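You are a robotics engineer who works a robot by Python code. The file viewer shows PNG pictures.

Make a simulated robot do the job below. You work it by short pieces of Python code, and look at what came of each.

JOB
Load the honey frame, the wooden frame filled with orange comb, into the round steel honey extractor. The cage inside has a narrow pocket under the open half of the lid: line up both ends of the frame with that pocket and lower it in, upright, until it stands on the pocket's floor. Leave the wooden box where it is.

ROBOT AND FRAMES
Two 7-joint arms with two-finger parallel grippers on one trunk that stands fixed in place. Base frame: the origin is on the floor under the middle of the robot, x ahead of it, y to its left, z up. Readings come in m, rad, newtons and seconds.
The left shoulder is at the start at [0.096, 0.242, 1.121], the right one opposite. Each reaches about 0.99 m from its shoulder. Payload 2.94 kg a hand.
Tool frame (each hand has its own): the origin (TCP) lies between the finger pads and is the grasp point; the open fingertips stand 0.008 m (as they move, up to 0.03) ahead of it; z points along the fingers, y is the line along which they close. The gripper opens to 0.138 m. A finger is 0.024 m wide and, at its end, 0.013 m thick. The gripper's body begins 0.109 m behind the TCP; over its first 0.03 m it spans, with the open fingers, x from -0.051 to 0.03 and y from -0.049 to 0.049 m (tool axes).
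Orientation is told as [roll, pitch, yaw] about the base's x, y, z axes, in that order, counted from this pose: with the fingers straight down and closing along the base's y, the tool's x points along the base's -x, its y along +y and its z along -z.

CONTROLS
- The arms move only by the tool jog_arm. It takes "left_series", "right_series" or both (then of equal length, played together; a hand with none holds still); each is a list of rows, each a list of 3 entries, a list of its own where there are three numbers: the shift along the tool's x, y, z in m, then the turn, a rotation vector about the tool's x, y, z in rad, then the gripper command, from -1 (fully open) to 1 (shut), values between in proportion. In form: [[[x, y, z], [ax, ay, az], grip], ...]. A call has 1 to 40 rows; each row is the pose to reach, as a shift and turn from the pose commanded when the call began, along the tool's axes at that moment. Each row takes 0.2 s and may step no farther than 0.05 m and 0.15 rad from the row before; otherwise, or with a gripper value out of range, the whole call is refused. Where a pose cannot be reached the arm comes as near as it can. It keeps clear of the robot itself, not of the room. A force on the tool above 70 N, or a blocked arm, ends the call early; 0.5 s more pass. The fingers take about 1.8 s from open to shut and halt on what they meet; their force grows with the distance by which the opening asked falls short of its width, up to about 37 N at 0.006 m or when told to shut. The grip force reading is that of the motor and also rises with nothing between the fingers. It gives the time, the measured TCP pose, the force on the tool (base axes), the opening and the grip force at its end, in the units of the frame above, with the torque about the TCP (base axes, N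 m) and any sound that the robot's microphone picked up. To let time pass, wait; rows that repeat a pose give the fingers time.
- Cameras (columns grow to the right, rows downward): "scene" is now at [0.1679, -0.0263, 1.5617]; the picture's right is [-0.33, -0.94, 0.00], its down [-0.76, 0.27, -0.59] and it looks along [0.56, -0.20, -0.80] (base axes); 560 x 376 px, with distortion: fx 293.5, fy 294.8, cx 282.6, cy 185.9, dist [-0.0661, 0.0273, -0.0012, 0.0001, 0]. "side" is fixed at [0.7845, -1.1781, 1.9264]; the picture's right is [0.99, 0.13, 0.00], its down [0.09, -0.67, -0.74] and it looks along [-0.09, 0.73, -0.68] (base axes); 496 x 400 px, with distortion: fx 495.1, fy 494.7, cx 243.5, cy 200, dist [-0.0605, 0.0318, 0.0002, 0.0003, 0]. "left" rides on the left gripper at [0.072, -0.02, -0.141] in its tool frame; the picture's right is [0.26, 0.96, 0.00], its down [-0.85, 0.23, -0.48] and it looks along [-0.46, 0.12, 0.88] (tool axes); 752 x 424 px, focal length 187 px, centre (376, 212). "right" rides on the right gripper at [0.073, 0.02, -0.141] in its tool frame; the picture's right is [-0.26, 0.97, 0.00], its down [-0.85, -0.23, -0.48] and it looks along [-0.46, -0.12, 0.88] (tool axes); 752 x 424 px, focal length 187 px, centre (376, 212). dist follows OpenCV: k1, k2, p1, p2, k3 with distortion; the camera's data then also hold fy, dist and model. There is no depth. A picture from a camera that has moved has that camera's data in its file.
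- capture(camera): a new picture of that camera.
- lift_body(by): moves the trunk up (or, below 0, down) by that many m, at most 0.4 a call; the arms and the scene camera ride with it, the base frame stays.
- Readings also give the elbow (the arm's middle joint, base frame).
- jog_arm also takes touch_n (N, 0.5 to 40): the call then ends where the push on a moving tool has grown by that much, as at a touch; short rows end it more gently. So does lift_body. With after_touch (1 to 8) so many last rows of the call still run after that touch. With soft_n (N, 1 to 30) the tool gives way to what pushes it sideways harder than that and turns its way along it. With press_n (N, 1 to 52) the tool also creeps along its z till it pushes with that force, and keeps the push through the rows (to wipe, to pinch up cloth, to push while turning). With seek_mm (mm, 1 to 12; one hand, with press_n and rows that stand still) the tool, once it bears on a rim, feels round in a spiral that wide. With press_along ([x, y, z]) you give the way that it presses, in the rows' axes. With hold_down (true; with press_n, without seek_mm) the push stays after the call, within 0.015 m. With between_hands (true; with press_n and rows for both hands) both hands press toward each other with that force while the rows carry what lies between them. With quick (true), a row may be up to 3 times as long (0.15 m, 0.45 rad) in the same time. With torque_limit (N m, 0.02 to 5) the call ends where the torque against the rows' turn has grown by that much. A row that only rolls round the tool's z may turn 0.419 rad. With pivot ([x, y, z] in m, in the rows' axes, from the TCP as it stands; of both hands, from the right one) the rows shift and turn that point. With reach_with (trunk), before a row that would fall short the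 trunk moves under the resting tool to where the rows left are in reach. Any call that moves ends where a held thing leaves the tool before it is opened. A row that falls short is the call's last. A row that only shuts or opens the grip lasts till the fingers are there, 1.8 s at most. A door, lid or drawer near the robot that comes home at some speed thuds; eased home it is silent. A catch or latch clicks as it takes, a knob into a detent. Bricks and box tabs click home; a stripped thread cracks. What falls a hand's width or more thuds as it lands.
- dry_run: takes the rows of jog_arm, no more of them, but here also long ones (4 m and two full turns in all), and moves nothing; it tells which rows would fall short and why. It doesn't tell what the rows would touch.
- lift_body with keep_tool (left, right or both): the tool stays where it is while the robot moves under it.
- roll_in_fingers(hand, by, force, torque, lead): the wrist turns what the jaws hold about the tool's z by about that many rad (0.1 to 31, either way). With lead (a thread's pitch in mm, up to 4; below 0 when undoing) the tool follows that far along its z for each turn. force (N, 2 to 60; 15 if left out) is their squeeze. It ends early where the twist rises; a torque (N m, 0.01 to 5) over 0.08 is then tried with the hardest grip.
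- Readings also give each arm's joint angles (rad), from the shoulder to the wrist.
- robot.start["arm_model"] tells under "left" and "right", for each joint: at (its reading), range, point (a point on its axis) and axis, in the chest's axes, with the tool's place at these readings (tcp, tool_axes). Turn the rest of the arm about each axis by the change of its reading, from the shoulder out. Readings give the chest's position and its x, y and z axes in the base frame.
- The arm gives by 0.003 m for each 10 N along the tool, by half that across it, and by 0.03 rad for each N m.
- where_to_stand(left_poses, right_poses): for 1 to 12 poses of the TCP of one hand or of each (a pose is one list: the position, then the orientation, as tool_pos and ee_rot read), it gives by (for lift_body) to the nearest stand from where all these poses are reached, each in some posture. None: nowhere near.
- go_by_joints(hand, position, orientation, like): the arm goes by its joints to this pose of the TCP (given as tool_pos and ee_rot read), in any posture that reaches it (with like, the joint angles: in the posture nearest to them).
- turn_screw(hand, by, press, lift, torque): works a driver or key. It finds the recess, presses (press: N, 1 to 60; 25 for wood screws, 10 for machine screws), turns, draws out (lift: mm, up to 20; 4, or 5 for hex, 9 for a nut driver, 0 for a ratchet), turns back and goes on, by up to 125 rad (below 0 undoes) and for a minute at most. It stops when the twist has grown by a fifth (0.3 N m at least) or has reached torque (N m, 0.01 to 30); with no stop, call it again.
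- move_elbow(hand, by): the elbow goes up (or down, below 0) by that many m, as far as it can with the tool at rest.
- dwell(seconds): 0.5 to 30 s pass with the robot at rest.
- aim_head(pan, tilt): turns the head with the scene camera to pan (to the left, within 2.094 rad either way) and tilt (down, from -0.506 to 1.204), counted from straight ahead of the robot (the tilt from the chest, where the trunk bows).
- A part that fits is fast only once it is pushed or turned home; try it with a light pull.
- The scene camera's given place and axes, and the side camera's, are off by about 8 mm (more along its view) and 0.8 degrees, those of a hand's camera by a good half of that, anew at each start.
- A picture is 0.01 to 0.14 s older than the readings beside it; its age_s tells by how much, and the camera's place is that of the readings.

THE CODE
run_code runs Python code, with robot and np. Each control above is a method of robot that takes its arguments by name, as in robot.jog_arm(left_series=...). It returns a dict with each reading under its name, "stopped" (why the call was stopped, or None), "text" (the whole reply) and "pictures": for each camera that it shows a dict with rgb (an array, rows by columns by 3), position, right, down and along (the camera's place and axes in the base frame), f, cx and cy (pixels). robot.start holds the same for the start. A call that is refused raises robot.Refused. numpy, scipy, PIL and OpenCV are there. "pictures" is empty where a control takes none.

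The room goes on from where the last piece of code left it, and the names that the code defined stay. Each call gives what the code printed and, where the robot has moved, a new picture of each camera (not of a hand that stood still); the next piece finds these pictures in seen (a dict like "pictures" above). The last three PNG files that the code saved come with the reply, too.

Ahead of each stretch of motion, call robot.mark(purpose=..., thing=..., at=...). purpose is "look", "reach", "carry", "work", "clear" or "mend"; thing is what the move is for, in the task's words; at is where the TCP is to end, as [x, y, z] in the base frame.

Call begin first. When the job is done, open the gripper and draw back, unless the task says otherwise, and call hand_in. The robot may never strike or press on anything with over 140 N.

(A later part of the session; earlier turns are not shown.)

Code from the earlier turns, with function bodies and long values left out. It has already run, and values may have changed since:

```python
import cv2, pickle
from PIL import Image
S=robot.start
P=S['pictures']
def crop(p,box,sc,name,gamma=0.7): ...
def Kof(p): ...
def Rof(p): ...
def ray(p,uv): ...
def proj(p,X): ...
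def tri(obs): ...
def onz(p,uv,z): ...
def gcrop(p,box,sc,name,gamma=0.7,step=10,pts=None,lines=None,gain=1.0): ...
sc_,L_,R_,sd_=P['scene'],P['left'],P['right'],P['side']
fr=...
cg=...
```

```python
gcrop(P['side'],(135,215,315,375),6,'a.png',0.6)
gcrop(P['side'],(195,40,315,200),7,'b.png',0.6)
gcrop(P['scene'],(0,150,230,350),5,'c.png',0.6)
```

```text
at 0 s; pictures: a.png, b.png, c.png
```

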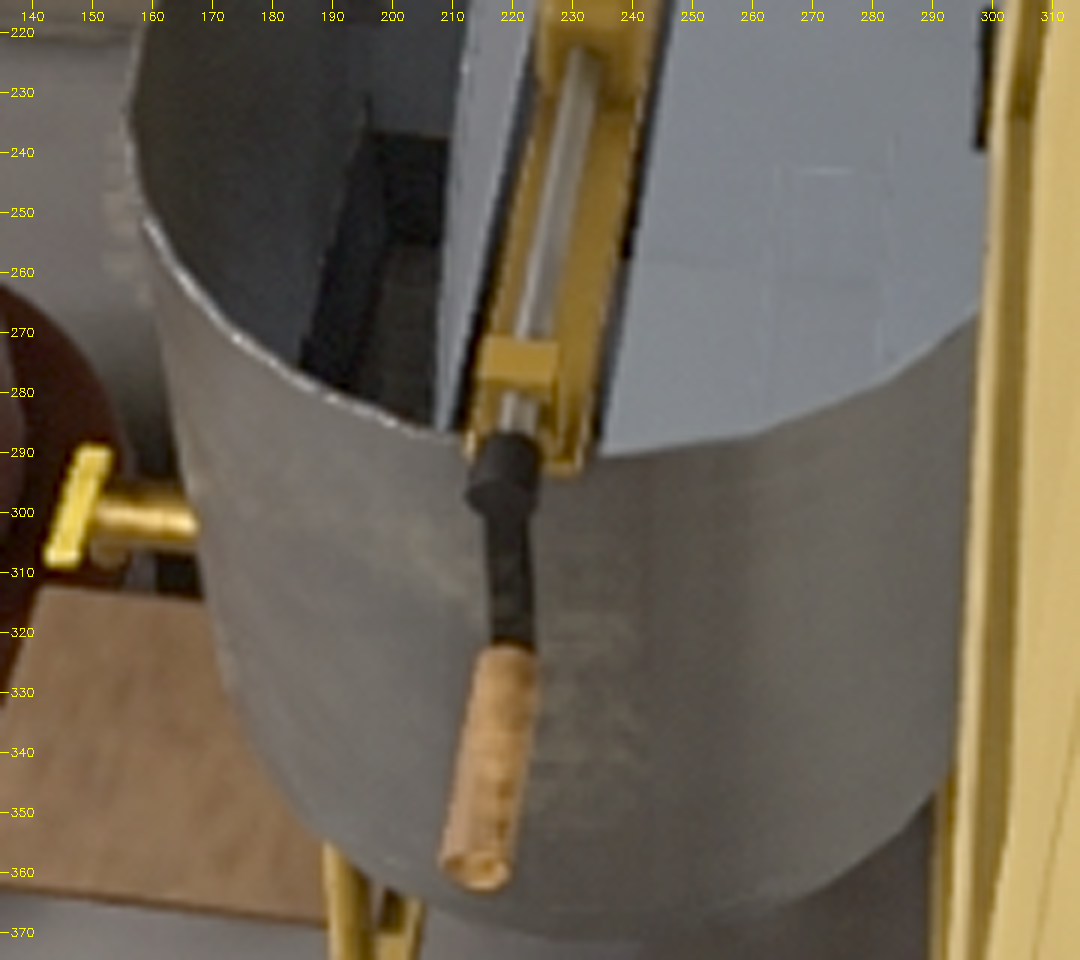

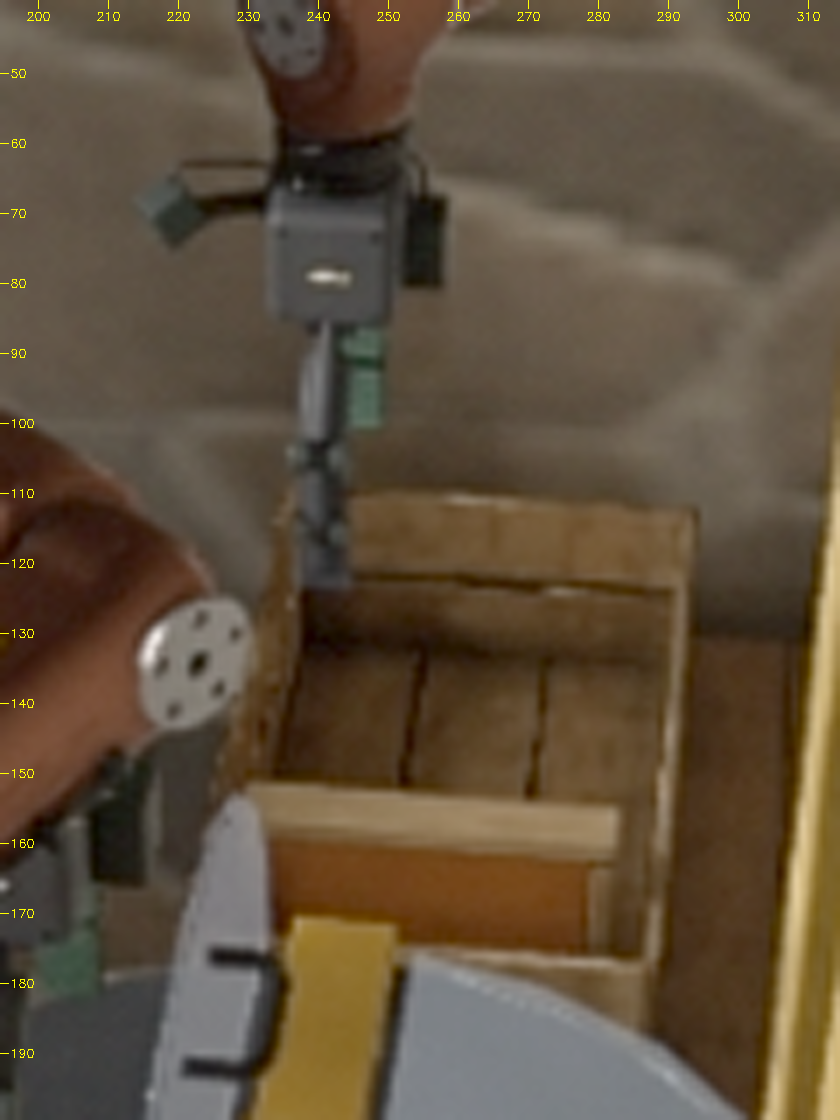

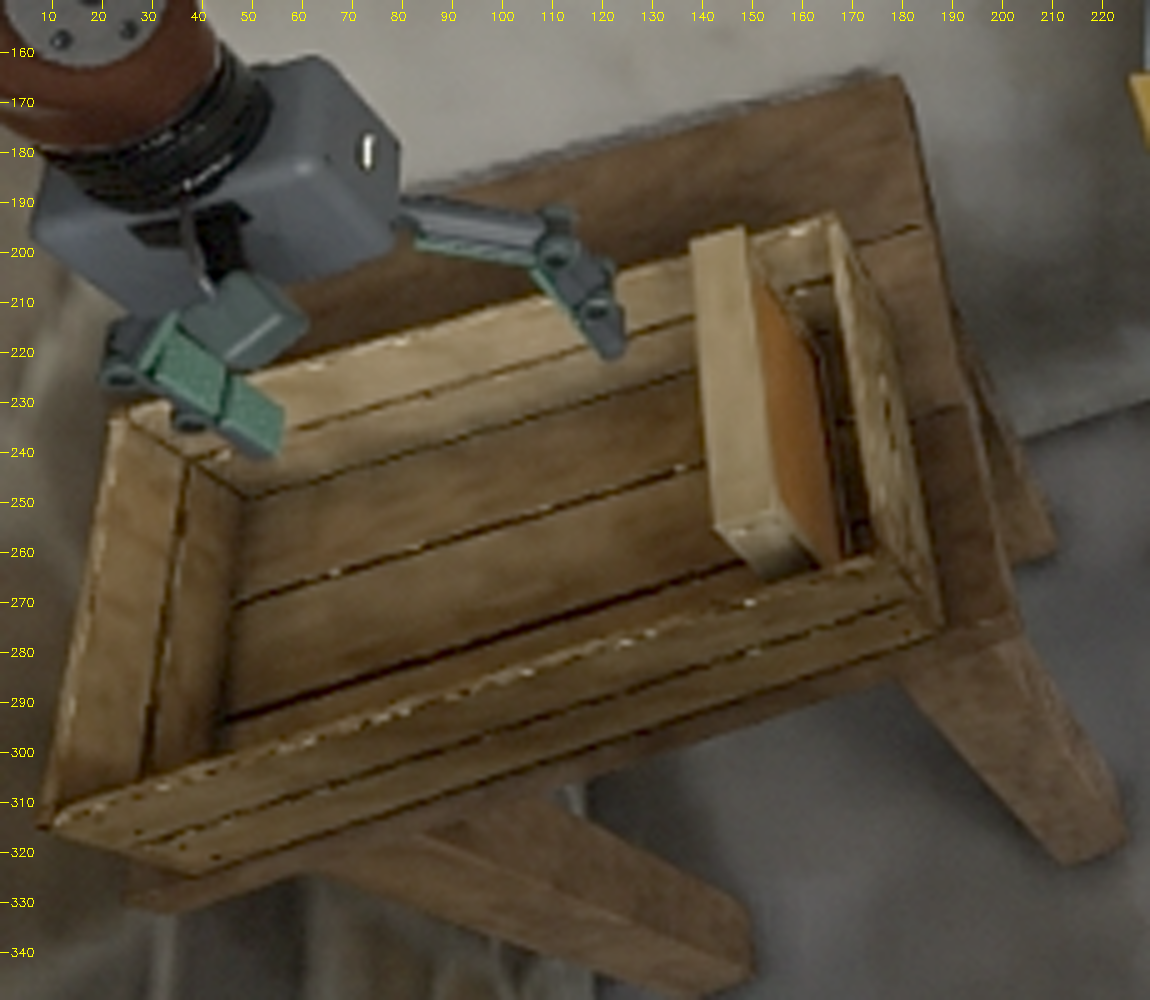

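```python
from scipy.spatial.transform import Rotation as Rot
R0=np.diag([-1.,1,-1])
def Rtool(rpy): return Rot.from_euler('xyz',rpy).as_matrix()@R0
def T(st,h): return np.array(st[h+'_tool_pos'],float),Rtool(st[h+'_ee_rot'])
def tips(st,h,g=0.069,z=0.008):
    p,R=T(st,h)
    return np.array([p+R@np.array([x,y,z]) for y in (-g,g) for x in (0.012,-0.012)])
for h,c in(('left',L_),('right',R_)):
    print(h,proj(c,tips(S,h)).round(1)); p,R=T(S,h); print(R.T@(c['position']-p), (Rof(c)@R).round(4))
gcrop(L_,(260,150,490,270),5,'a.png',pts=tips(S,'left'))
gcrop(R_,(260,150,490,270),5,'b.png',pts=tips(S,'right'))
gcrop(sc_,(20,130,360,260),4,'c.png',pts=np.vstack([tips(S,'right'),tips(S,'left')]))
print(proj(sd_,tips(S,'left')),proj(sd_,tips(S,'right')))
```

```text
left [[296.6 172.3]
 [294.7 198.2]
 [451.5 211.5]
 [440.3 232.6]]
[ 0.07154116 -0.0179     -0.14112853] [[ 0.2624  0.965   0.0012]
 [-0.8482  0.2312 -0.4766]
 [-0.4602  0.124   0.8791]]
right [[296.9 211.3]
 [308.3 232.5]
 [452.2 172.2]
 [454.2 198.4]]
[ 0.07020245  0.0209117  -0.14056777] [[-0.2608  0.9654  0.0013]
 [-0.8493 -0.2288 -0.4757]
 [-0.459  -0.1251  0.8796]]
[[240.01411409 124.88272858]
 [247.04669811 125.39384118]
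 [245.09736864 103.52654843]
 [251.73010228 103.98175422]] [[192.90096624 218.46072598]
 [201.9254513  219.31134014]
 [202.92018743 184.23460091]
 [211.31289796 184.96140285]]
at 0 s; pictures: a.png, b.png, c.png
```

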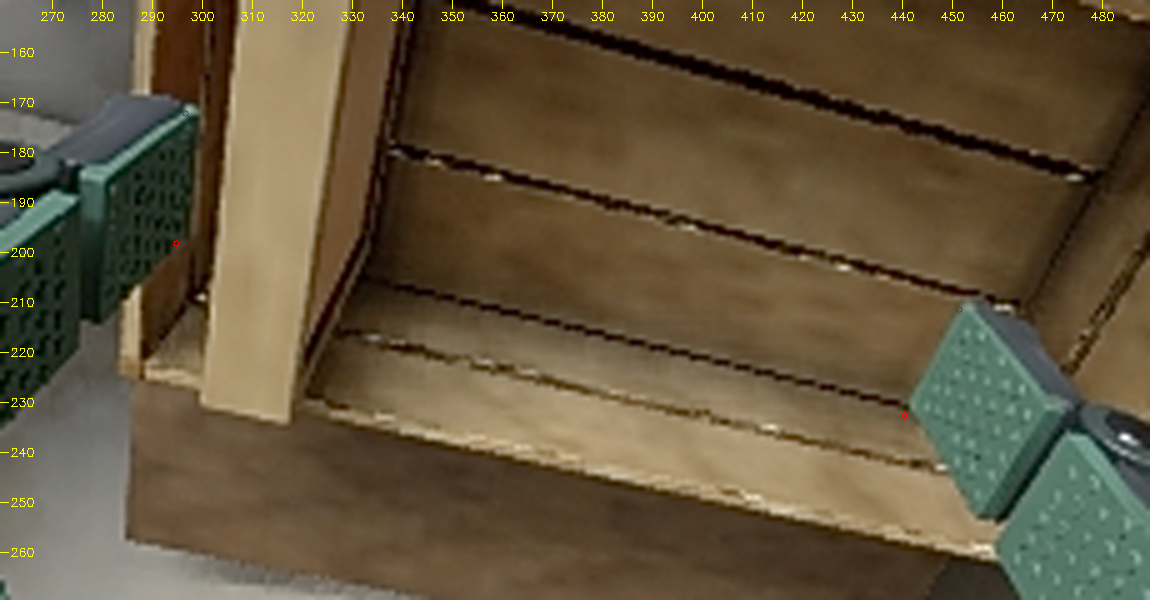

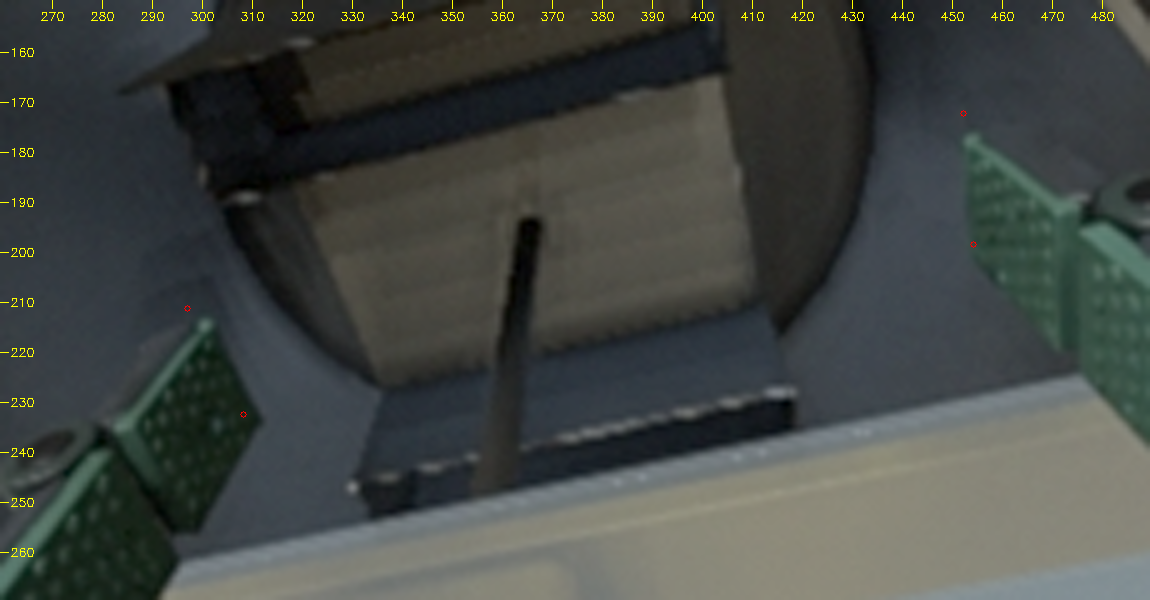

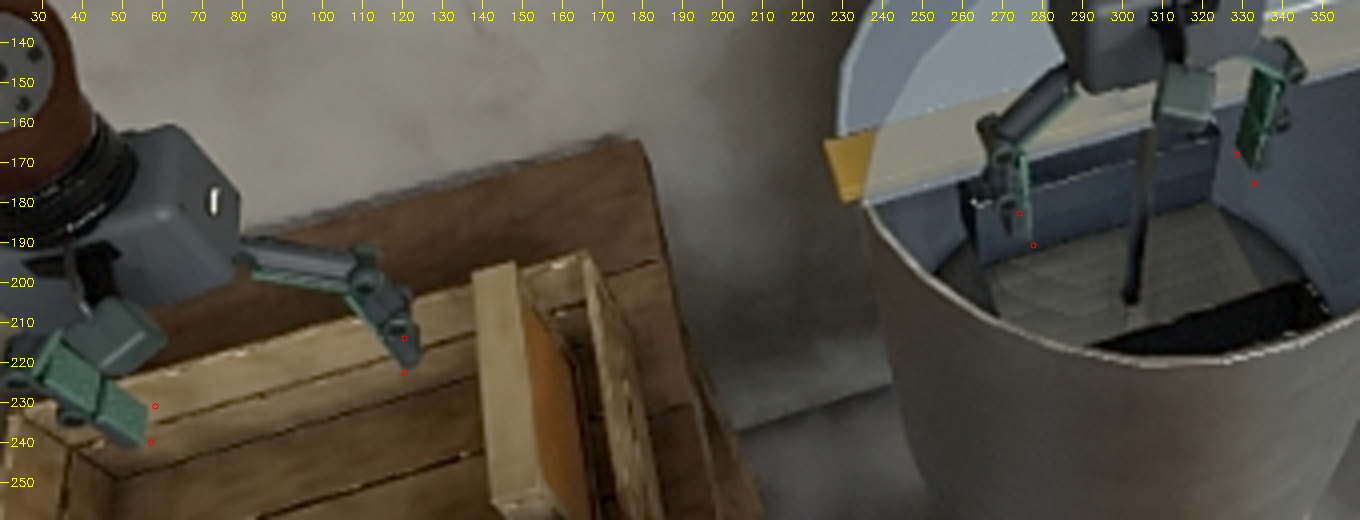

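```python
from scipy.optimize import least_squares
def corr(p,d):
    q=dict(p); R=Rof(p)
    q['position']=np.array(p['position'])+R.T@d[:3]
    Rn=Rot.from_rotvec(d[3:]).as_matrix()@R
    q['right'],q['down'],q['along']=Rn
    return q
cams=['scene','side','left','right']
tl,tr=tips(S,'left',0.0685,0.008),tips(S,'right',0.0685,0.008)
known=[('left',P['left'],tl[0],(298.7,170.6)),('left',P['left'],tl[1],(297,196.5)),('left',P['left'],tl[2],(452.3,209.5)),('left',P['left'],tl[3],(441.3,231)),
('right',R_,tr[0],(301,212.7)),('right',R_,tr[1],(312,233.5)),('right',R_,tr[2],(452.8,176.3)),('right',R_,tr[3],(454,200.5)),
('scene',sc_,tl[2],(55,240.7)),('scene',sc_,tl[3],(56.3,232)),('scene',sc_,tr[0],(332.5,172.3)),('scene',sc_,tr[1],(328.3,165.5)),('scene',sc_,tr[2],(277,189)),
('side',sd_,tl[2],(243,100.8)),('side',sd_,tl[3],(249.2,101)),('side',sd_,tr[2],(200,181.5)),('side',sd_,tr[3],(208.5,182))]
LM={'NR':[('scene',sc_,(154.5,251.5)),('left',L_,(310.5,117.5)),('right',R_,(641,108))],
'NL':[('scene',sc_,(142.5,254.5)),('left',L_,(333.5,124.5)),('right',R_,(667,100.7))],
'FR':[('scene',sc_,(148.5,194.5)),('left',L_,(299.5,231)),('right',R_,(605,216))],
'FL':[('scene',sc_,(137.5,198)),('left',L_,(317.5,234.3)),('right',R_,(622.5,212.3)),('side',sd_,(283,154.8))],
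'boxFR':[('scene',sc_,(166.5,192)),('left',L_,(283.5,225)),('side',sd_,(288.3,177.3))],
'boxFL':[('scene',sc_,(22,231.5)),('side',sd_,(294,112))],
'boxNL':[('scene',sc_,(7,315.5)),('left',L_,(539,164.5))],
'valve-':[('scene',sc_,(351.3,281.7)),('right',R_,(309.3,81.5)),('side',sd_,(144.8,307.5))],
'valve+':[('scene',sc_,(331.7,288)),('right',R_,(336.5,72)),('side',sd_,(150.3,289.7))],
'barF':[('scene',sc_,(225.5,164.3)),('side',sd_,(251.2,171.7))],
'barN':[('scene',sc_,(230.5,179.5)),('side',sd_,(236.3,170.3))],
'shaftbot':[('right',R_,(365.5,194)),('scene',sc_,(302.3,204.5))],
'far_top_+y':[('right',R_,(418.5,228)),('scene',sc_,(263.5,180))],
'far_bot_-y':[('right',R_,(336,227.5)),('scene',sc_,(322.5,179.5))],
'far_bot_+y':[('right',R_,(412.5,209.5)),('scene',sc_,(265,196))],
'legfoot':[('scene',sc_,(271.5,313.5)),('left',L_,(309,84))],
'crankend':[('scene',sc_,(411.5,138.5)),('side',sd_,(214,359.5))],
}
rim=[('right',R_,u) for u in [(335,87.5),(384,91.5),(283,97),(240,119),(209.5,149),(195,184),(192,212),(196,240),(435,112),(476,140),(502,172)]]+\
 [('scene',sc_,u) for u in [(236,182),(251,199),(269,210),(290,217.5),(308,220.5),(326,219.5),(345,215),(360,208),(373,197),(381,185),(385.5,169),(384,154)]]+\
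 [('side',sd_,u) for u in [(156.3,233),(158.7,251),(174,271),(190,280.5),(200,285),(163,212),(174,198.5),(186,189.5),(210,179)]]
names=list(LM)
def BA():
    X0=np.array([tri([(p,u) for c,p,u in LM[k]])[0] for k in names])
    x0=np.r_[np.zeros(24),0.64,-0.26,0.97,0.2,X0.ravel()]
    def res(x,split=False):
        D={c:x[6*i:6*i+6] for i,c in enumerate(cams)}; X=x[28:].reshape(-1,3); r=[]
        for c in cams:
            s=1 if c in('scene','side') else .6
            r+=list(D[c][:3]/(0.005*s*np.array([1,1,1.5])))+list(D[c][3:]/(0.008*s))
        for c,p,Xk,u in known: r+=list((proj(corr(p,D[c]),Xk)[0]-u)/1.2)
        for k,Xk in zip(names,X):
            for c,p,u in LM[k]: r+=list((proj(corr(p,D[c]),Xk)[0]-u)/0.7)
        for c,p,u in rim:
            o,v=ray(corr(p,D[c]),u); q=o+v*(x[26]-o[2])/v[2]; r.append((np.hypot(q[0]-x[24],q[1]-x[25])-x[27])/0.002)
        return np.array(r)
    s=least_squares(res,x0,loss='soft_l1',x_scale=0.01)
    return s
s=BA(); x=s.x
D={c:x[6*i:6*i+6] for i,c in enumerate(cams)}
np.set_printoptions(suppress=True,linewidth=160,precision=4)
print(D); print('rim',x[24:28]); 
for k,Xk in zip(names,x[28:].reshape(-1,3)): print(k,Xk)
print(s.fun.round(1))
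```

```text
{'scene': array([-0.0029,  0.0027,  0.0025,  0.0027, -0.0066, -0.0048]), 'side': array([ 0.0003,  0.0007,  0.0079,  0.0059, -0.0042, -0.0048]), 'left': array([-0.0013,  0.0012, -0.0001,  0.0031,  0.0002, -0.    ]), 'right': array([-0.002 , -0.0013, -0.0035, -0.0025, -0.0003,  0.0125])}
rim [ 0.6505 -0.269   0.9767  0.2071]
NR [0.5676 0.1835 0.8536]
NL [0.5672 0.2147 0.855 ]
FR [0.7541 0.1836 0.8573]
FL [0.7544 0.2153 0.8555]
boxFR [0.7785 0.1402 0.8181]
boxFL [0.7797 0.561  0.8149]
boxNL [0.5417 0.565  0.8046]
valve- [ 0.375  -0.3287  0.6468]
valve+ [ 0.3755 -0.2615  0.6502]
barF [ 0.6705 -0.0515  0.9913]
barN [ 0.6236 -0.051   0.9886]
shaftbot [ 0.6471 -0.2676  0.7259]
far_top_+y [ 0.7243 -0.1598  0.8121]
far_bot_-y [ 0.7405 -0.3884  0.6966]
far_bot_+y [ 0.7188 -0.159   0.7307]
legfoot [ 0.5127 -0.0913 -0.0001]
crankend [ 0.6496 -0.6238  0.9164]
[-0.6  0.5  0.3  0.3 -0.8 -0.6  0.1  0.1  1.1  0.7 -0.5 -0.6 -0.4  0.4 -0.   0.6  0.  -0.  -0.7 -0.4 -0.8 -0.5 -0.1  2.6  0.1 -0.2 -0.1 -0.1  0.1 -0.1 -0.1
 -0.3  0.1 -0.5 -0.2 -0.4 -0.2  0.   0.2  1.   0.3 -0.8  0.  -1.3 -0.2  0.8 -0.3  0.3  0.3 -0.1 -0.4 -0.7 -0.1 -0.5  0.3 -0.2  0.3 -0.   0.4 -0.1 -0.1  0.6
 -0.  -0.7 -0.2  0.7 -0.1 -0.1  0.1  0.3 -0.4 -0.  -0.1 -0.  -0.1 -0.1 -0.  -0.4 -0.1  0.1  0.1 -0.4  0.1  0.5 -0.3 -0.4  0.  -0.1 -0.2  0.3 -0.  -0.  -0.
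  0.   0.5  0.2  0.3  0.3 -0.1 -0.1 -0.1 -0.3  0.3  0.1  0.3  0.8 -0.1  0.3  0.4 -0.4  0.3  0.3  0.3 -0.3 -0.7 -0.6 -0.9  0.8  0.1  0.   0.1  0.   0.1  0.2
  0.1  0.3  0.2 -0.1  0.3 -0.1  0.   0.   0.   0.  -0.   0.1 -0.1  0.1 -0.7 -0.5 -0.6  0.2  0.2  0.2  0.2  0.2  0.5 -0.2 -0.4 -0.2 -0.6 -0.1  0.7  0.4 -0.4
 -1.1 -0.7  0.1 -0.1  0.1  0.4  0.2 -0.1 -0.2 -0.6 -0.   1.2  0.8 -0.3  0.1 -0.7 -0.5 -0.1  1.7]
at 0 s; pictures: none, as the robot has not moved
```

```python
Rc,Lc,Sc,Dc=corr(R_,D['right']),corr(L_,D['left']),corr(sc_,D['scene']),corr(sd_,D['side'])
for z in (0.80,0.812,0.825):
    print(z,'far top',onz(Rc,(330,247),z),onz(Rc,(418.5,228),z),'near inner top',onz(Rc,(303,190),z),onz(Rc,(405,163.5),z),'scene',onz(Sc,(346.5,199.5),z),onz(Sc,(324,164),z))
    print('   outer top', onz(Rc,(292.5,166),z),onz(Rc,(400.5,136),z),'side',onz(Dc,(196.5,236.5),z),onz(Dc,(209,237.5),z))
for z in (0.72,0.73):
    print(z,'floor',[onz(Rc,u,z) for u in[(322,175),(398.5,154.5),(336,227.5),(412.5,209.5),(365.5,194)]],onz(Dc,(199,255.5),z))
for z in (0.83,0.85,0.87): print(z,onz(Rc,(283,168.5),z),onz(Dc,(196,231),z))
# lid
for xx in (0.61,0.62,0.63):
    for u in [(229,153),(213,212),(210,245),(207.5,285)]:
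        o,v=ray(Dc,u); print(xx,(o+v*(xx-o[0])/v[0]).round(3),end=' ')
    print()
for xx in (0.60,0.61,0.62,0.63):
    for u in [(235.5,180),(245,145),(258,127),(280,113),(345,110),(370,122),(381,140)]:
        o,v=ray(Sc,u); print((o+v*(xx-o[0])/v[0]).round(3),end=' ')
    print()
gcrop(Rc,(275,120,415,200),10,'a.png',0.6,gain=2.5)
gcrop(Dc,(175,220,225,290),14,'b.png',0.6,gain=2.5)
gcrop(Sc,(280,185,365,230),14,'c.png',0.5,gain=3)
```

```text
0.8 far top [ 0.7332 -0.3809  0.8   ] [ 0.7323 -0.1587  0.8   ] near inner top [ 0.5763 -0.3806  0.8   ] [ 0.5756 -0.1619  0.8   ] scene [ 0.5752 -0.3822  0.8   ] [ 0.7304 -0.3759  0.8   ]
   outer top [ 0.5243 -0.3789  0.8   ] [ 0.5238 -0.1608  0.8   ] side [ 0.5132 -0.1544  0.8   ] [ 0.5522 -0.1539  0.8   ]
0.812 far top [ 0.7248 -0.3748  0.812 ] [ 0.724  -0.1599  0.812 ] near inner top [ 0.5731 -0.3746  0.812 ] [ 0.5724 -0.163   0.812 ] scene [ 0.5688 -0.3765  0.812 ] [ 0.7215 -0.3703  0.812 ]
   outer top [ 0.5227 -0.3729  0.812 ] [ 0.5223 -0.1618  0.812 ] side [ 0.5161 -0.1653  0.812 ] [ 0.5547 -0.1648  0.812 ]
0.825 far top [ 0.7157 -0.3681  0.825 ] [ 0.7149 -0.1611  0.825 ] near inner top [ 0.5695 -0.3679  0.825 ] [ 0.5688 -0.164   0.825 ] scene [ 0.5618 -0.3703  0.825 ] [ 0.7118 -0.3642  0.825 ]
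   outer top [ 0.5209 -0.3663  0.825 ] [ 0.5205 -0.163   0.825 ] side [ 0.5192 -0.1771  0.825 ] [ 0.5574 -0.1766  0.825 ]
0.72 floor [array([ 0.5736, -0.3587,  0.72  ]), array([ 0.5729, -0.1661,  0.72  ]), array([ 0.7274, -0.3792,  0.72  ]), array([ 0.7248, -0.1581,  0.72  ]), array([ 0.6493, -0.2687,  0.72  ])] [ 0.5174 -0.1621  0.72  ]
0.73 floor [array([ 0.5715, -0.355 ,  0.73  ]), array([ 0.5707, -0.1667,  0.73  ]), array([ 0.7218, -0.3751,  0.73  ]), array([ 0.7192, -0.1589,  0.73  ]), array([ 0.6454, -0.267 ,  0.73  ])] [ 0.5196 -0.1705  0.73  ]
0.83 [ 0.5201 -0.3828  0.83  ] [ 0.5146 -0.1594  0.83  ]
0.85 [ 0.5174 -0.3716  0.85  ] [ 0.5195 -0.178   0.85  ]
0.87 [ 0.5148 -0.3605  0.87  ] [ 0.5245 -0.1966  0.87  ]
0.61 [ 0.61  -0.083  1.078] 0.61 [ 0.61  -0.346  1.102] 0.61 [ 0.61  -0.403  1.048] 0.61 [ 0.61  -0.46   0.969] 
0.62 [ 0.62  -0.145  1.126] 0.62 [ 0.62  -0.393  1.149] 0.62 [ 0.62  -0.447  1.098] 0.62 [ 0.62  -0.501  1.023] 
0.63 [ 0.63  -0.208  1.174] 0.63 [ 0.63  -0.441  1.196] 0.63 [ 0.63  -0.491  1.148] 0.63 [ 0.63  -0.542  1.078] 
[ 0.6   -0.062  1.009] [ 0.6   -0.096  1.114] [ 0.6   -0.127  1.155] [ 0.6   -0.173  1.177] [ 0.6   -0.323  1.144] [ 0.6   -0.401  1.088] [ 0.6   -0.455  1.01 ] 
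[ 0.61  -0.062  0.997] [ 0.61  -0.097  1.104] [ 0.61  -0.129  1.145] [ 0.61  -0.177  1.168] [ 0.61  -0.33   1.135] [ 0.61  -0.41   1.077] [ 0.61  -0.465  0.997] 
[ 0.62  -0.063  0.984] [ 0.62  -0.099  1.094] [ 0.62  -0.131  1.136] [ 0.62  -0.18   1.159] [ 0.62  -0.337  1.125] [ 0.62  -0.418  1.066] [ 0.62  -0.476  0.985] 
[ 0.63  -0.064  0.971] [ 0.63  -0.101  1.083] [ 0.63  -0.134  1.127] [ 0.63  -0.184  1.151] [ 0.63  -0.344  1.115] [ 0.63  -0.427  1.055] [ 0.63  -0.486  0.972]
at 0 s; pictures: a.png, b.png, c.png
```

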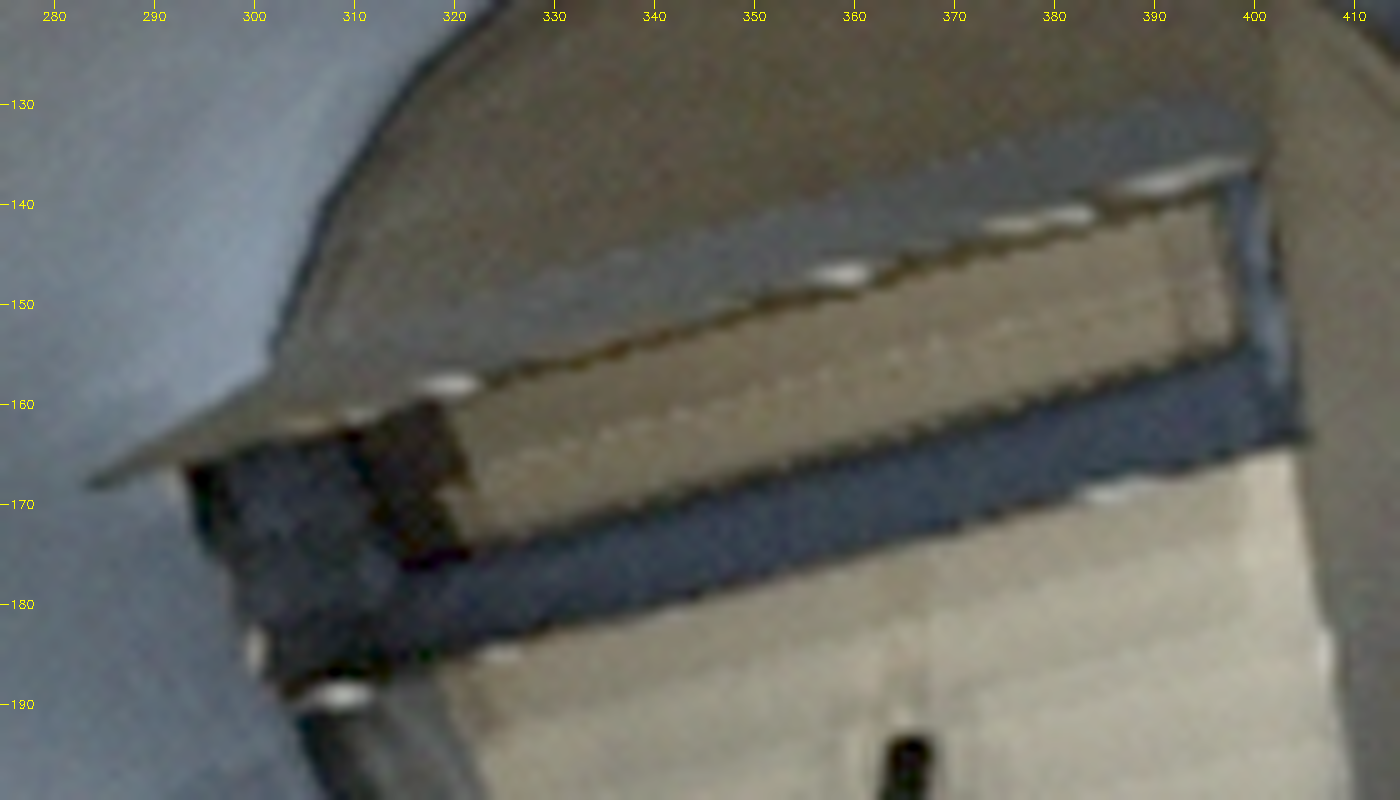

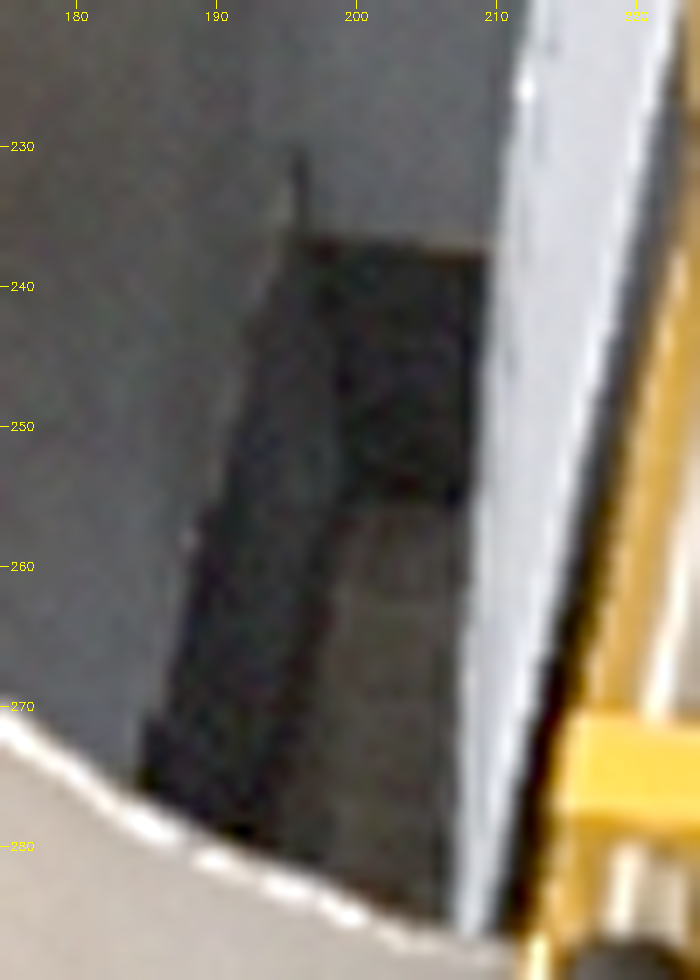

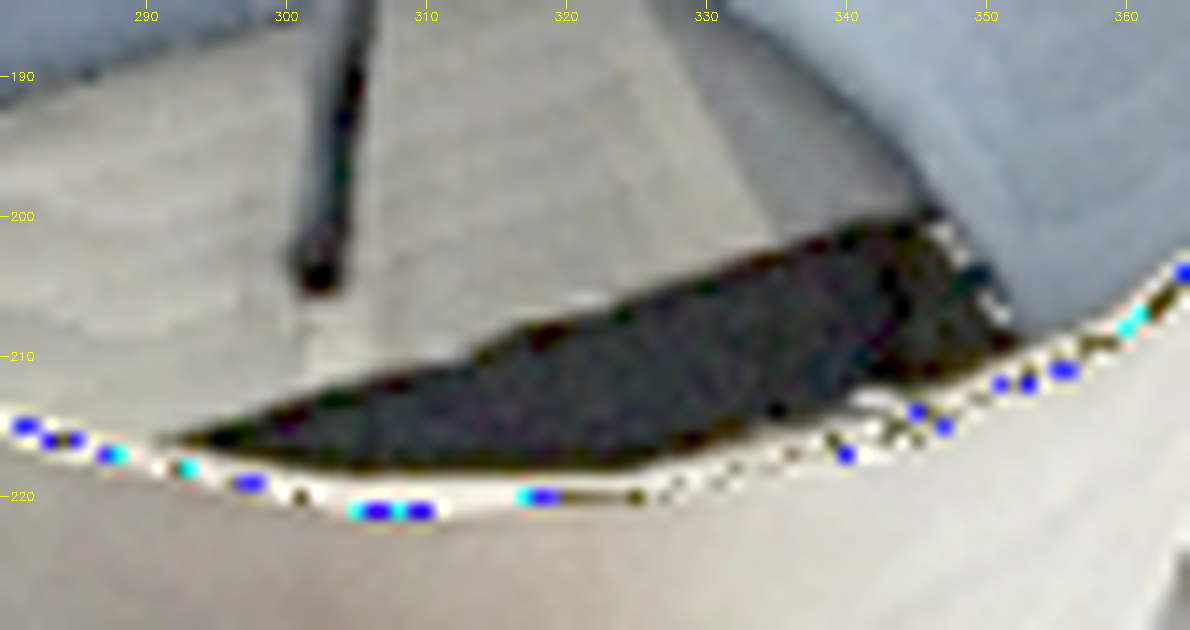

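```python
AM=S['arm_model']
def chest(st): return np.array(st['chest position'],float),np.array(st['chest axes'],float).T
def FK(h,q,ch):
    m=AM[h]; R=np.eye(3); t=np.zeros(3); pts=[];axs=[]
    for i in range(7):
        p=R@np.array(m['point'][i])+t; a=R@np.array(m['axis'][i]); a/=np.linalg.norm(a)
        pts.append(p);axs.append(a)
        Ri=Rot.from_rotvec(a*(q[i]-m['at'][i])).as_matrix()
        R=Ri@R; t=Ri@(t-p)+p
    tcp=R@np.array(m['tcp'])+t; Rt=R@np.array(m['tool_axes']).T
    c,C=ch
    return C@tcp+c,C@Rt,np.array(pts)@C.T+c,np.array(axs)@C.T
ch=chest(S)
for h in('left','right'):
    tcp,Rt,pts,axs=FK(h,S[h+'_joint angles'],ch); print(h,tcp,'\n',Rt,'\n',pts,'\n',axs)
def closest(p,u,a,d):
    o,v=ray(p,u); s=np.linalg.lstsq(np.c_[d,-v],o-a,rcond=None)[0]; return s[0],np.linalg.norm(a+d*s[0]-o-v*s[1])
print('forearm plate',closest(Dc,(222.7,134.3),pts[5],axs[5]),'wrist plate',closest(Sc,(307.3,88.7),pts[5],axs[5]))
tcpL,RtL,ptsL,axsL=FK('left',S['left_joint angles'],ch)
print('left wrist plate',closest(Dc,(235.5,43),ptsL[5],axsL[5]),closest(Sc,(18,148),ptsL[5],axsL[5]))
def circ(c,a,r,n=24):
    u=np.cross(a,[0.3,0.2,1]);u/=np.linalg.norm(u);w=np.cross(a,u)
    return [c+r*(np.cos(t)*u+np.sin(t)*w) for t in np.linspace(0,2*np.pi,n)]
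ln=[pts[3:], [pts[5]-0.12*axs[5],pts[5]+0.05*axs[5]],circ(pts[5],axs[5],0.04),circ(pts[5]-0.08*axs[5],axs[5],0.04)]
gcrop(Sc,(260,10,560,200),4,'a.png',lines=ln,step=20)
lnL=[ptsL[3:], [ptsL[5]+0.12*axsL[5],ptsL[5]-0.05*axsL[5]],circ(ptsL[5],axsL[5],0.04),circ(ptsL[5]+0.08*axsL[5],axsL[5],0.04)]
gcrop(Dc,(40,0,300,250),4,'b.png',lines=ln+lnL,step=20)
```

```text
left [0.6077 0.2846 0.9908] 
 [[-1.     -0.      0.0013]
 [ 0.      1.     -0.0011]
 [-0.0013 -0.0011 -1.    ]] 
 [[0.071  0.174  1.1007]
 [0.0958 0.241  1.1199]
 [0.1638 0.3275 1.1426]
 [0.3466 0.5093 1.199 ]
 [0.4538 0.4722 1.2188]
 [0.6073 0.2849 1.2478]
 [0.6074 0.2849 1.1929]] 
 [[-0.0421 -0.9553 -0.2926]
 [ 0.0564 -0.2946  0.954 ]
 [-0.605  -0.7702 -0.2021]
 [ 0.2108  0.0899 -0.9734]
 [-0.8131  0.5689 -0.1236]
 [ 0.5733  0.8193 -0.0001]
 [-0.0013  0.0011  1.    ]]
right [ 0.5486 -0.2141  1.0257] 
 [[-1.      0.0015 -0.0009]
 [ 0.0014  1.      0.0022]
 [ 0.0009  0.0021 -1.    ]] 
 [[ 0.071  -0.1759  1.1006]
 [ 0.0957 -0.243   1.1195]
 [ 0.1699 -0.325   1.139 ]
 [ 0.3645 -0.4951  1.1929]
 [ 0.4554 -0.4328  1.2259]
 [ 0.5488 -0.2147  1.2827]
 [ 0.5488 -0.2146  1.2277]] 
 [[ 0.0421 -0.9553  0.2925]
 [-0.0753 -0.2949 -0.9526]
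 [ 0.6597 -0.731   0.1742]
 [-0.3089 -0.0524  0.9497]
 [ 0.6135  0.7521  0.2409]
 [-0.7753  0.6317  0.002 ]
 [-0.0009  0.0022 -1.    ]]
forearm plate (np.float64(-0.103630246932299), np.float64(0.0011092359722707933)) wrist plate (np.float64(0.037703907106077454), np.float64(0.0005211017846416742))
left wrist plate (np.float64(-0.03947768148140872), np.float64(0.0015156482127320953)) (np.float64(-0.04218002002203179), np.float64(0.0014735561956811883))
at 0 s; pictures: a.png, b.png
```

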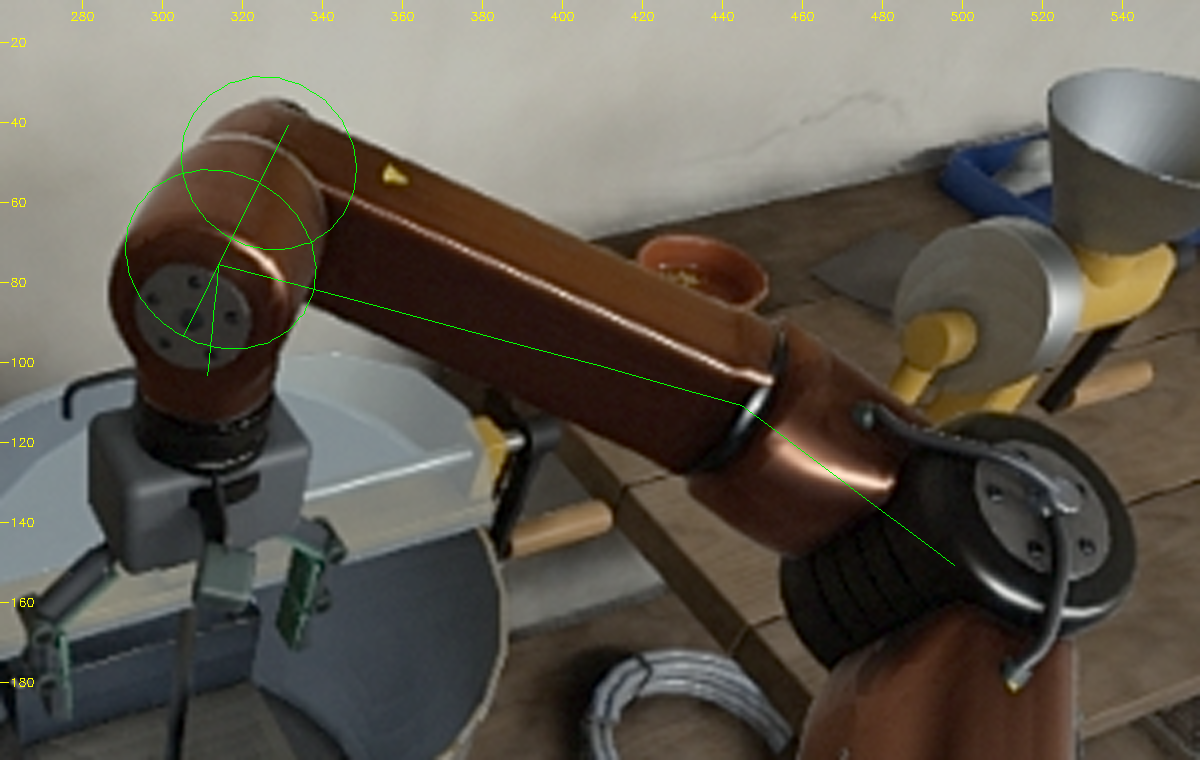

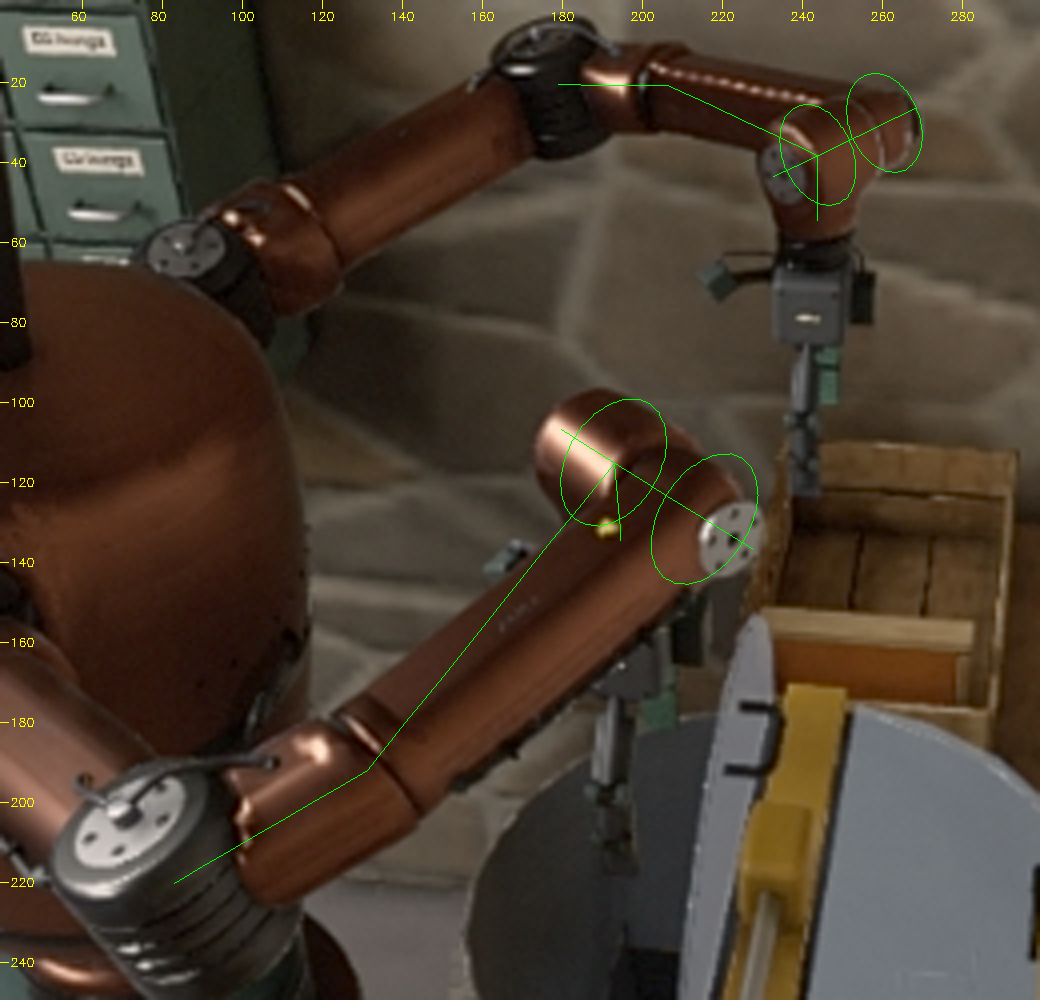

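```python
def IK(h,p,R,q0,ch,extra=None,w=0.02):
    lo,hi=np.array(AM[h]['range']).T
    def f(q):
        t,Rt,pts,axs=FK(h,q,ch)
        r=np.r_[(t-p)*100,Rot.from_matrix(Rt@R.T).as_rotvec()*30,w*(q-q0)]
        if extra is not None: r=np.r_[r,extra(q,pts,axs)]
        return r
    s=least_squares(f,np.clip(q0,lo+1e-3,hi-1e-3),bounds=(lo,hi)); return s.x,np.abs(s.fun[:6]).max()
qR=np.array(S['right_joint angles']); qL=np.array(S['left_joint angles'])
print('floor/wall',onz(Lc,(495,10),0),onz(Lc,(441,128),0), onz(Sc,(205,237),0),onz(Lc,(232,164),0))
for yaw in (np.pi/2,-np.pi/2):
  for ez in (1.2,1.3,1.35,1.38,1.4,1.42):
    q,e=IK('right',np.array([0.546,-0.268,0.89]),Rtool([0,0,yaw]),qR+np.array([0,0,0,0,0,0,2 if yaw<0 else 0])*0,ch,lambda q,p,a:[(p[3][2]-ez)*10])
    t,Rt,pts,axs=FK('right',q,ch); print(round(yaw,2),ez,q.round(2),round(e,3),pts[3].round(3),(-axs[5]).round(2))
for pit in (0,-0.2,-0.35):
    q,e=IK('right',np.array([0.661,0.199,0.86]),Rtool([0,pit,0]),qR,ch); t,Rt,pts,axs=FK('right',q,ch); print(pit,q.round(2),round(e,3),pts[3].round(3),pts[5].round(3))
for pit in (0,-0.2,-0.35):
    print(pit,robot.where_to_stand(right_poses=[[0.661,0.199,0.86,0,pit,0],[0.661,0.199,1.03,0,pit,0]])['text'])
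```

```text
floor/wall [0.0311 0.6637 0.    ] [0.5248 0.6357 0.    ] [ 1.0465  0.142  -0.    ] [ 1.0415 -0.5033  0.    ]
1.57 1.2 [ 2.45  0.96 -2.57  2.2  -1.77  0.61 -3.  ] 10.969 [ 0.343 -0.382  1.374] [0.94 0.04 0.35]
1.57 1.3 [ 2.45  0.96 -2.57  2.2  -1.77  0.61 -3.  ] 10.975 [ 0.342 -0.381  1.374] [0.94 0.04 0.35]
1.57 1.35 [ 2.45  0.96 -2.57  2.2  -1.77  0.61 -3.  ] 10.978 [ 0.342 -0.381  1.374] [0.94 0.04 0.35]
1.57 1.38 [ 2.45  0.96 -2.57  2.2  -1.77  0.61 -3.  ] 10.98 [ 0.342 -0.381  1.375] [0.94 0.04 0.35]
1.57 1.4 [ 2.45  0.96 -2.57  2.2  -1.77  0.61 -3.  ] 10.982 [ 0.342 -0.381  1.375] [0.94 0.04 0.35]
1.57 1.42 [ 2.45  0.96 -2.57  2.2  -1.77  0.61 -3.  ] 10.982 [ 0.342 -0.381  1.375] [0.94 0.04 0.35]
-1.57 1.2 [ 1.66  1.34 -1.5   1.79 -1.37  1.4  -0.8 ] 0.0 [ 0.324 -0.53   1.2  ] [ 0.7  -0.72  0.  ]
-1.57 1.3 [ 2.19  1.27 -2.24  1.79 -1.11  1.07 -0.92] 0.0 [ 0.322 -0.486  1.3  ] [ 0.61 -0.8   0.  ]
-1.57 1.35 [ 2.39  1.14 -2.57  1.81 -0.91  0.9  -1.05] 0.001 [ 0.322 -0.444  1.348] [ 0.5  -0.87  0.  ]
-1.57 1.38 [ 2.39  1.14 -2.57  1.81 -0.91  0.9  -1.05] 0.013 [ 0.322 -0.444  1.348] [ 0.5  -0.87  0.  ]
-1.57 1.4 [ 2.39  1.14 -2.57  1.81 -0.91  0.9  -1.05] 0.02 [ 0.322 -0.444  1.348] [ 0.5  -0.87  0.  ]
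-1.57 1.42 [ 2.39  1.14 -2.57  1.81 -0.91  0.9  -1.05] 0.028 [ 0.322 -0.444  1.348] [ 0.5  -0.86  0.  ]
0 [ 1.84 -0.09 -1.26  0.25 -1.57  1.56 -2.44] 0.0 [ 0.419 -0.05   1.12 ] [0.661 0.199 1.117]
-0.2 [ 1.8   0.07 -1.29  0.7  -1.72  1.45 -2.15] 0.0 [ 0.447 -0.107  1.125] [0.61  0.199 1.112]
-0.35 [ 1.79  0.13 -1.3   0.9  -1.86  1.41 -1.98] 0.0 [ 0.453 -0.126  1.127] [0.573 0.199 1.101]
0 by: None
-0.2 by: None
-0.35 by: None
at 0 s; pictures: scene, side
```

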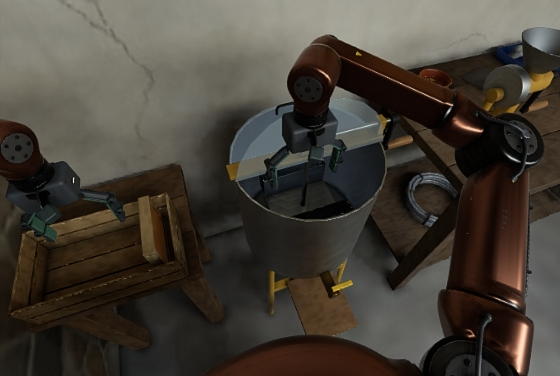

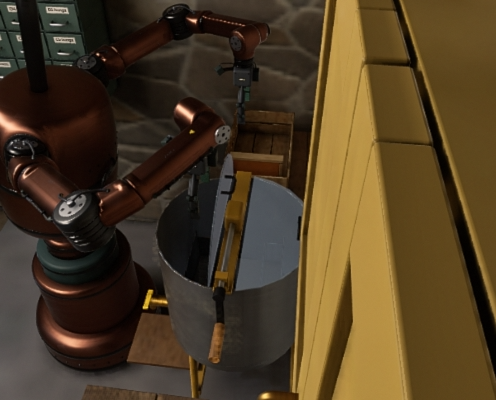

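```python
def rows_to(p0,R0_,poses,grips):
    out=[]
    for (p,R),g in zip(poses,grips):
        out.append([[float(v) for v in R0_.T@(np.array(p)-p0)],[float(v) for v in Rot.from_matrix(R0_.T@R).as_rotvec()],float(g)])
    return out
pR,RR=T(S,'right'); pL,RL=T(S,'left')
for pit in (0,-0.35):
    r=robot.dry_run(right_series=rows_to(pR,RR,[([0.52,-0.05,1.1],Rtool([0,pit,0])),([0.6,0.1,1.0],Rtool([0,pit,0])),([0.661,0.199,0.86],Rtool([0,pit,0]))],[0,0,0]),
      left_series=rows_to(pL,RL,[([0.45,0.5,1.1],RL)]*3,[-1]*3))
    print(r['text']); print(r.keys())
for y in (0.0,0.1,0.15,0.2):
    print(y,robot.where_to_stand(right_poses=[[0.661,y,0.86,0,-0.2,0]],left_poses=[[0.45,0.5,1.1,0,0,0]])['text'])
for yaw in (1.57,-1.57):
    print(yaw,robot.where_to_stand(left_poses=[[0.661,0.199,0.86,0,0,0],[0.546,-0.268,0.89,0,0,yaw],[0.546,-0.268,1.17,0,0,yaw]],right_poses=[[0.4,-0.6,1.15,0,0,0]]*3)['text'])
```

```text
every row is in reach
dict_keys(['stopped', 'text', 'every row is in reach', 'pictures'])
every row is in reach
dict_keys(['stopped', 'text', 'every row is in reach', 'pictures'])
0.0 by: 0.0
0.1 by: -0.2
0.15 by: -0.2
0.2 by: -0.1
1.57 by: None
-1.57 by: None
at 0 s; pictures: scene, side
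```

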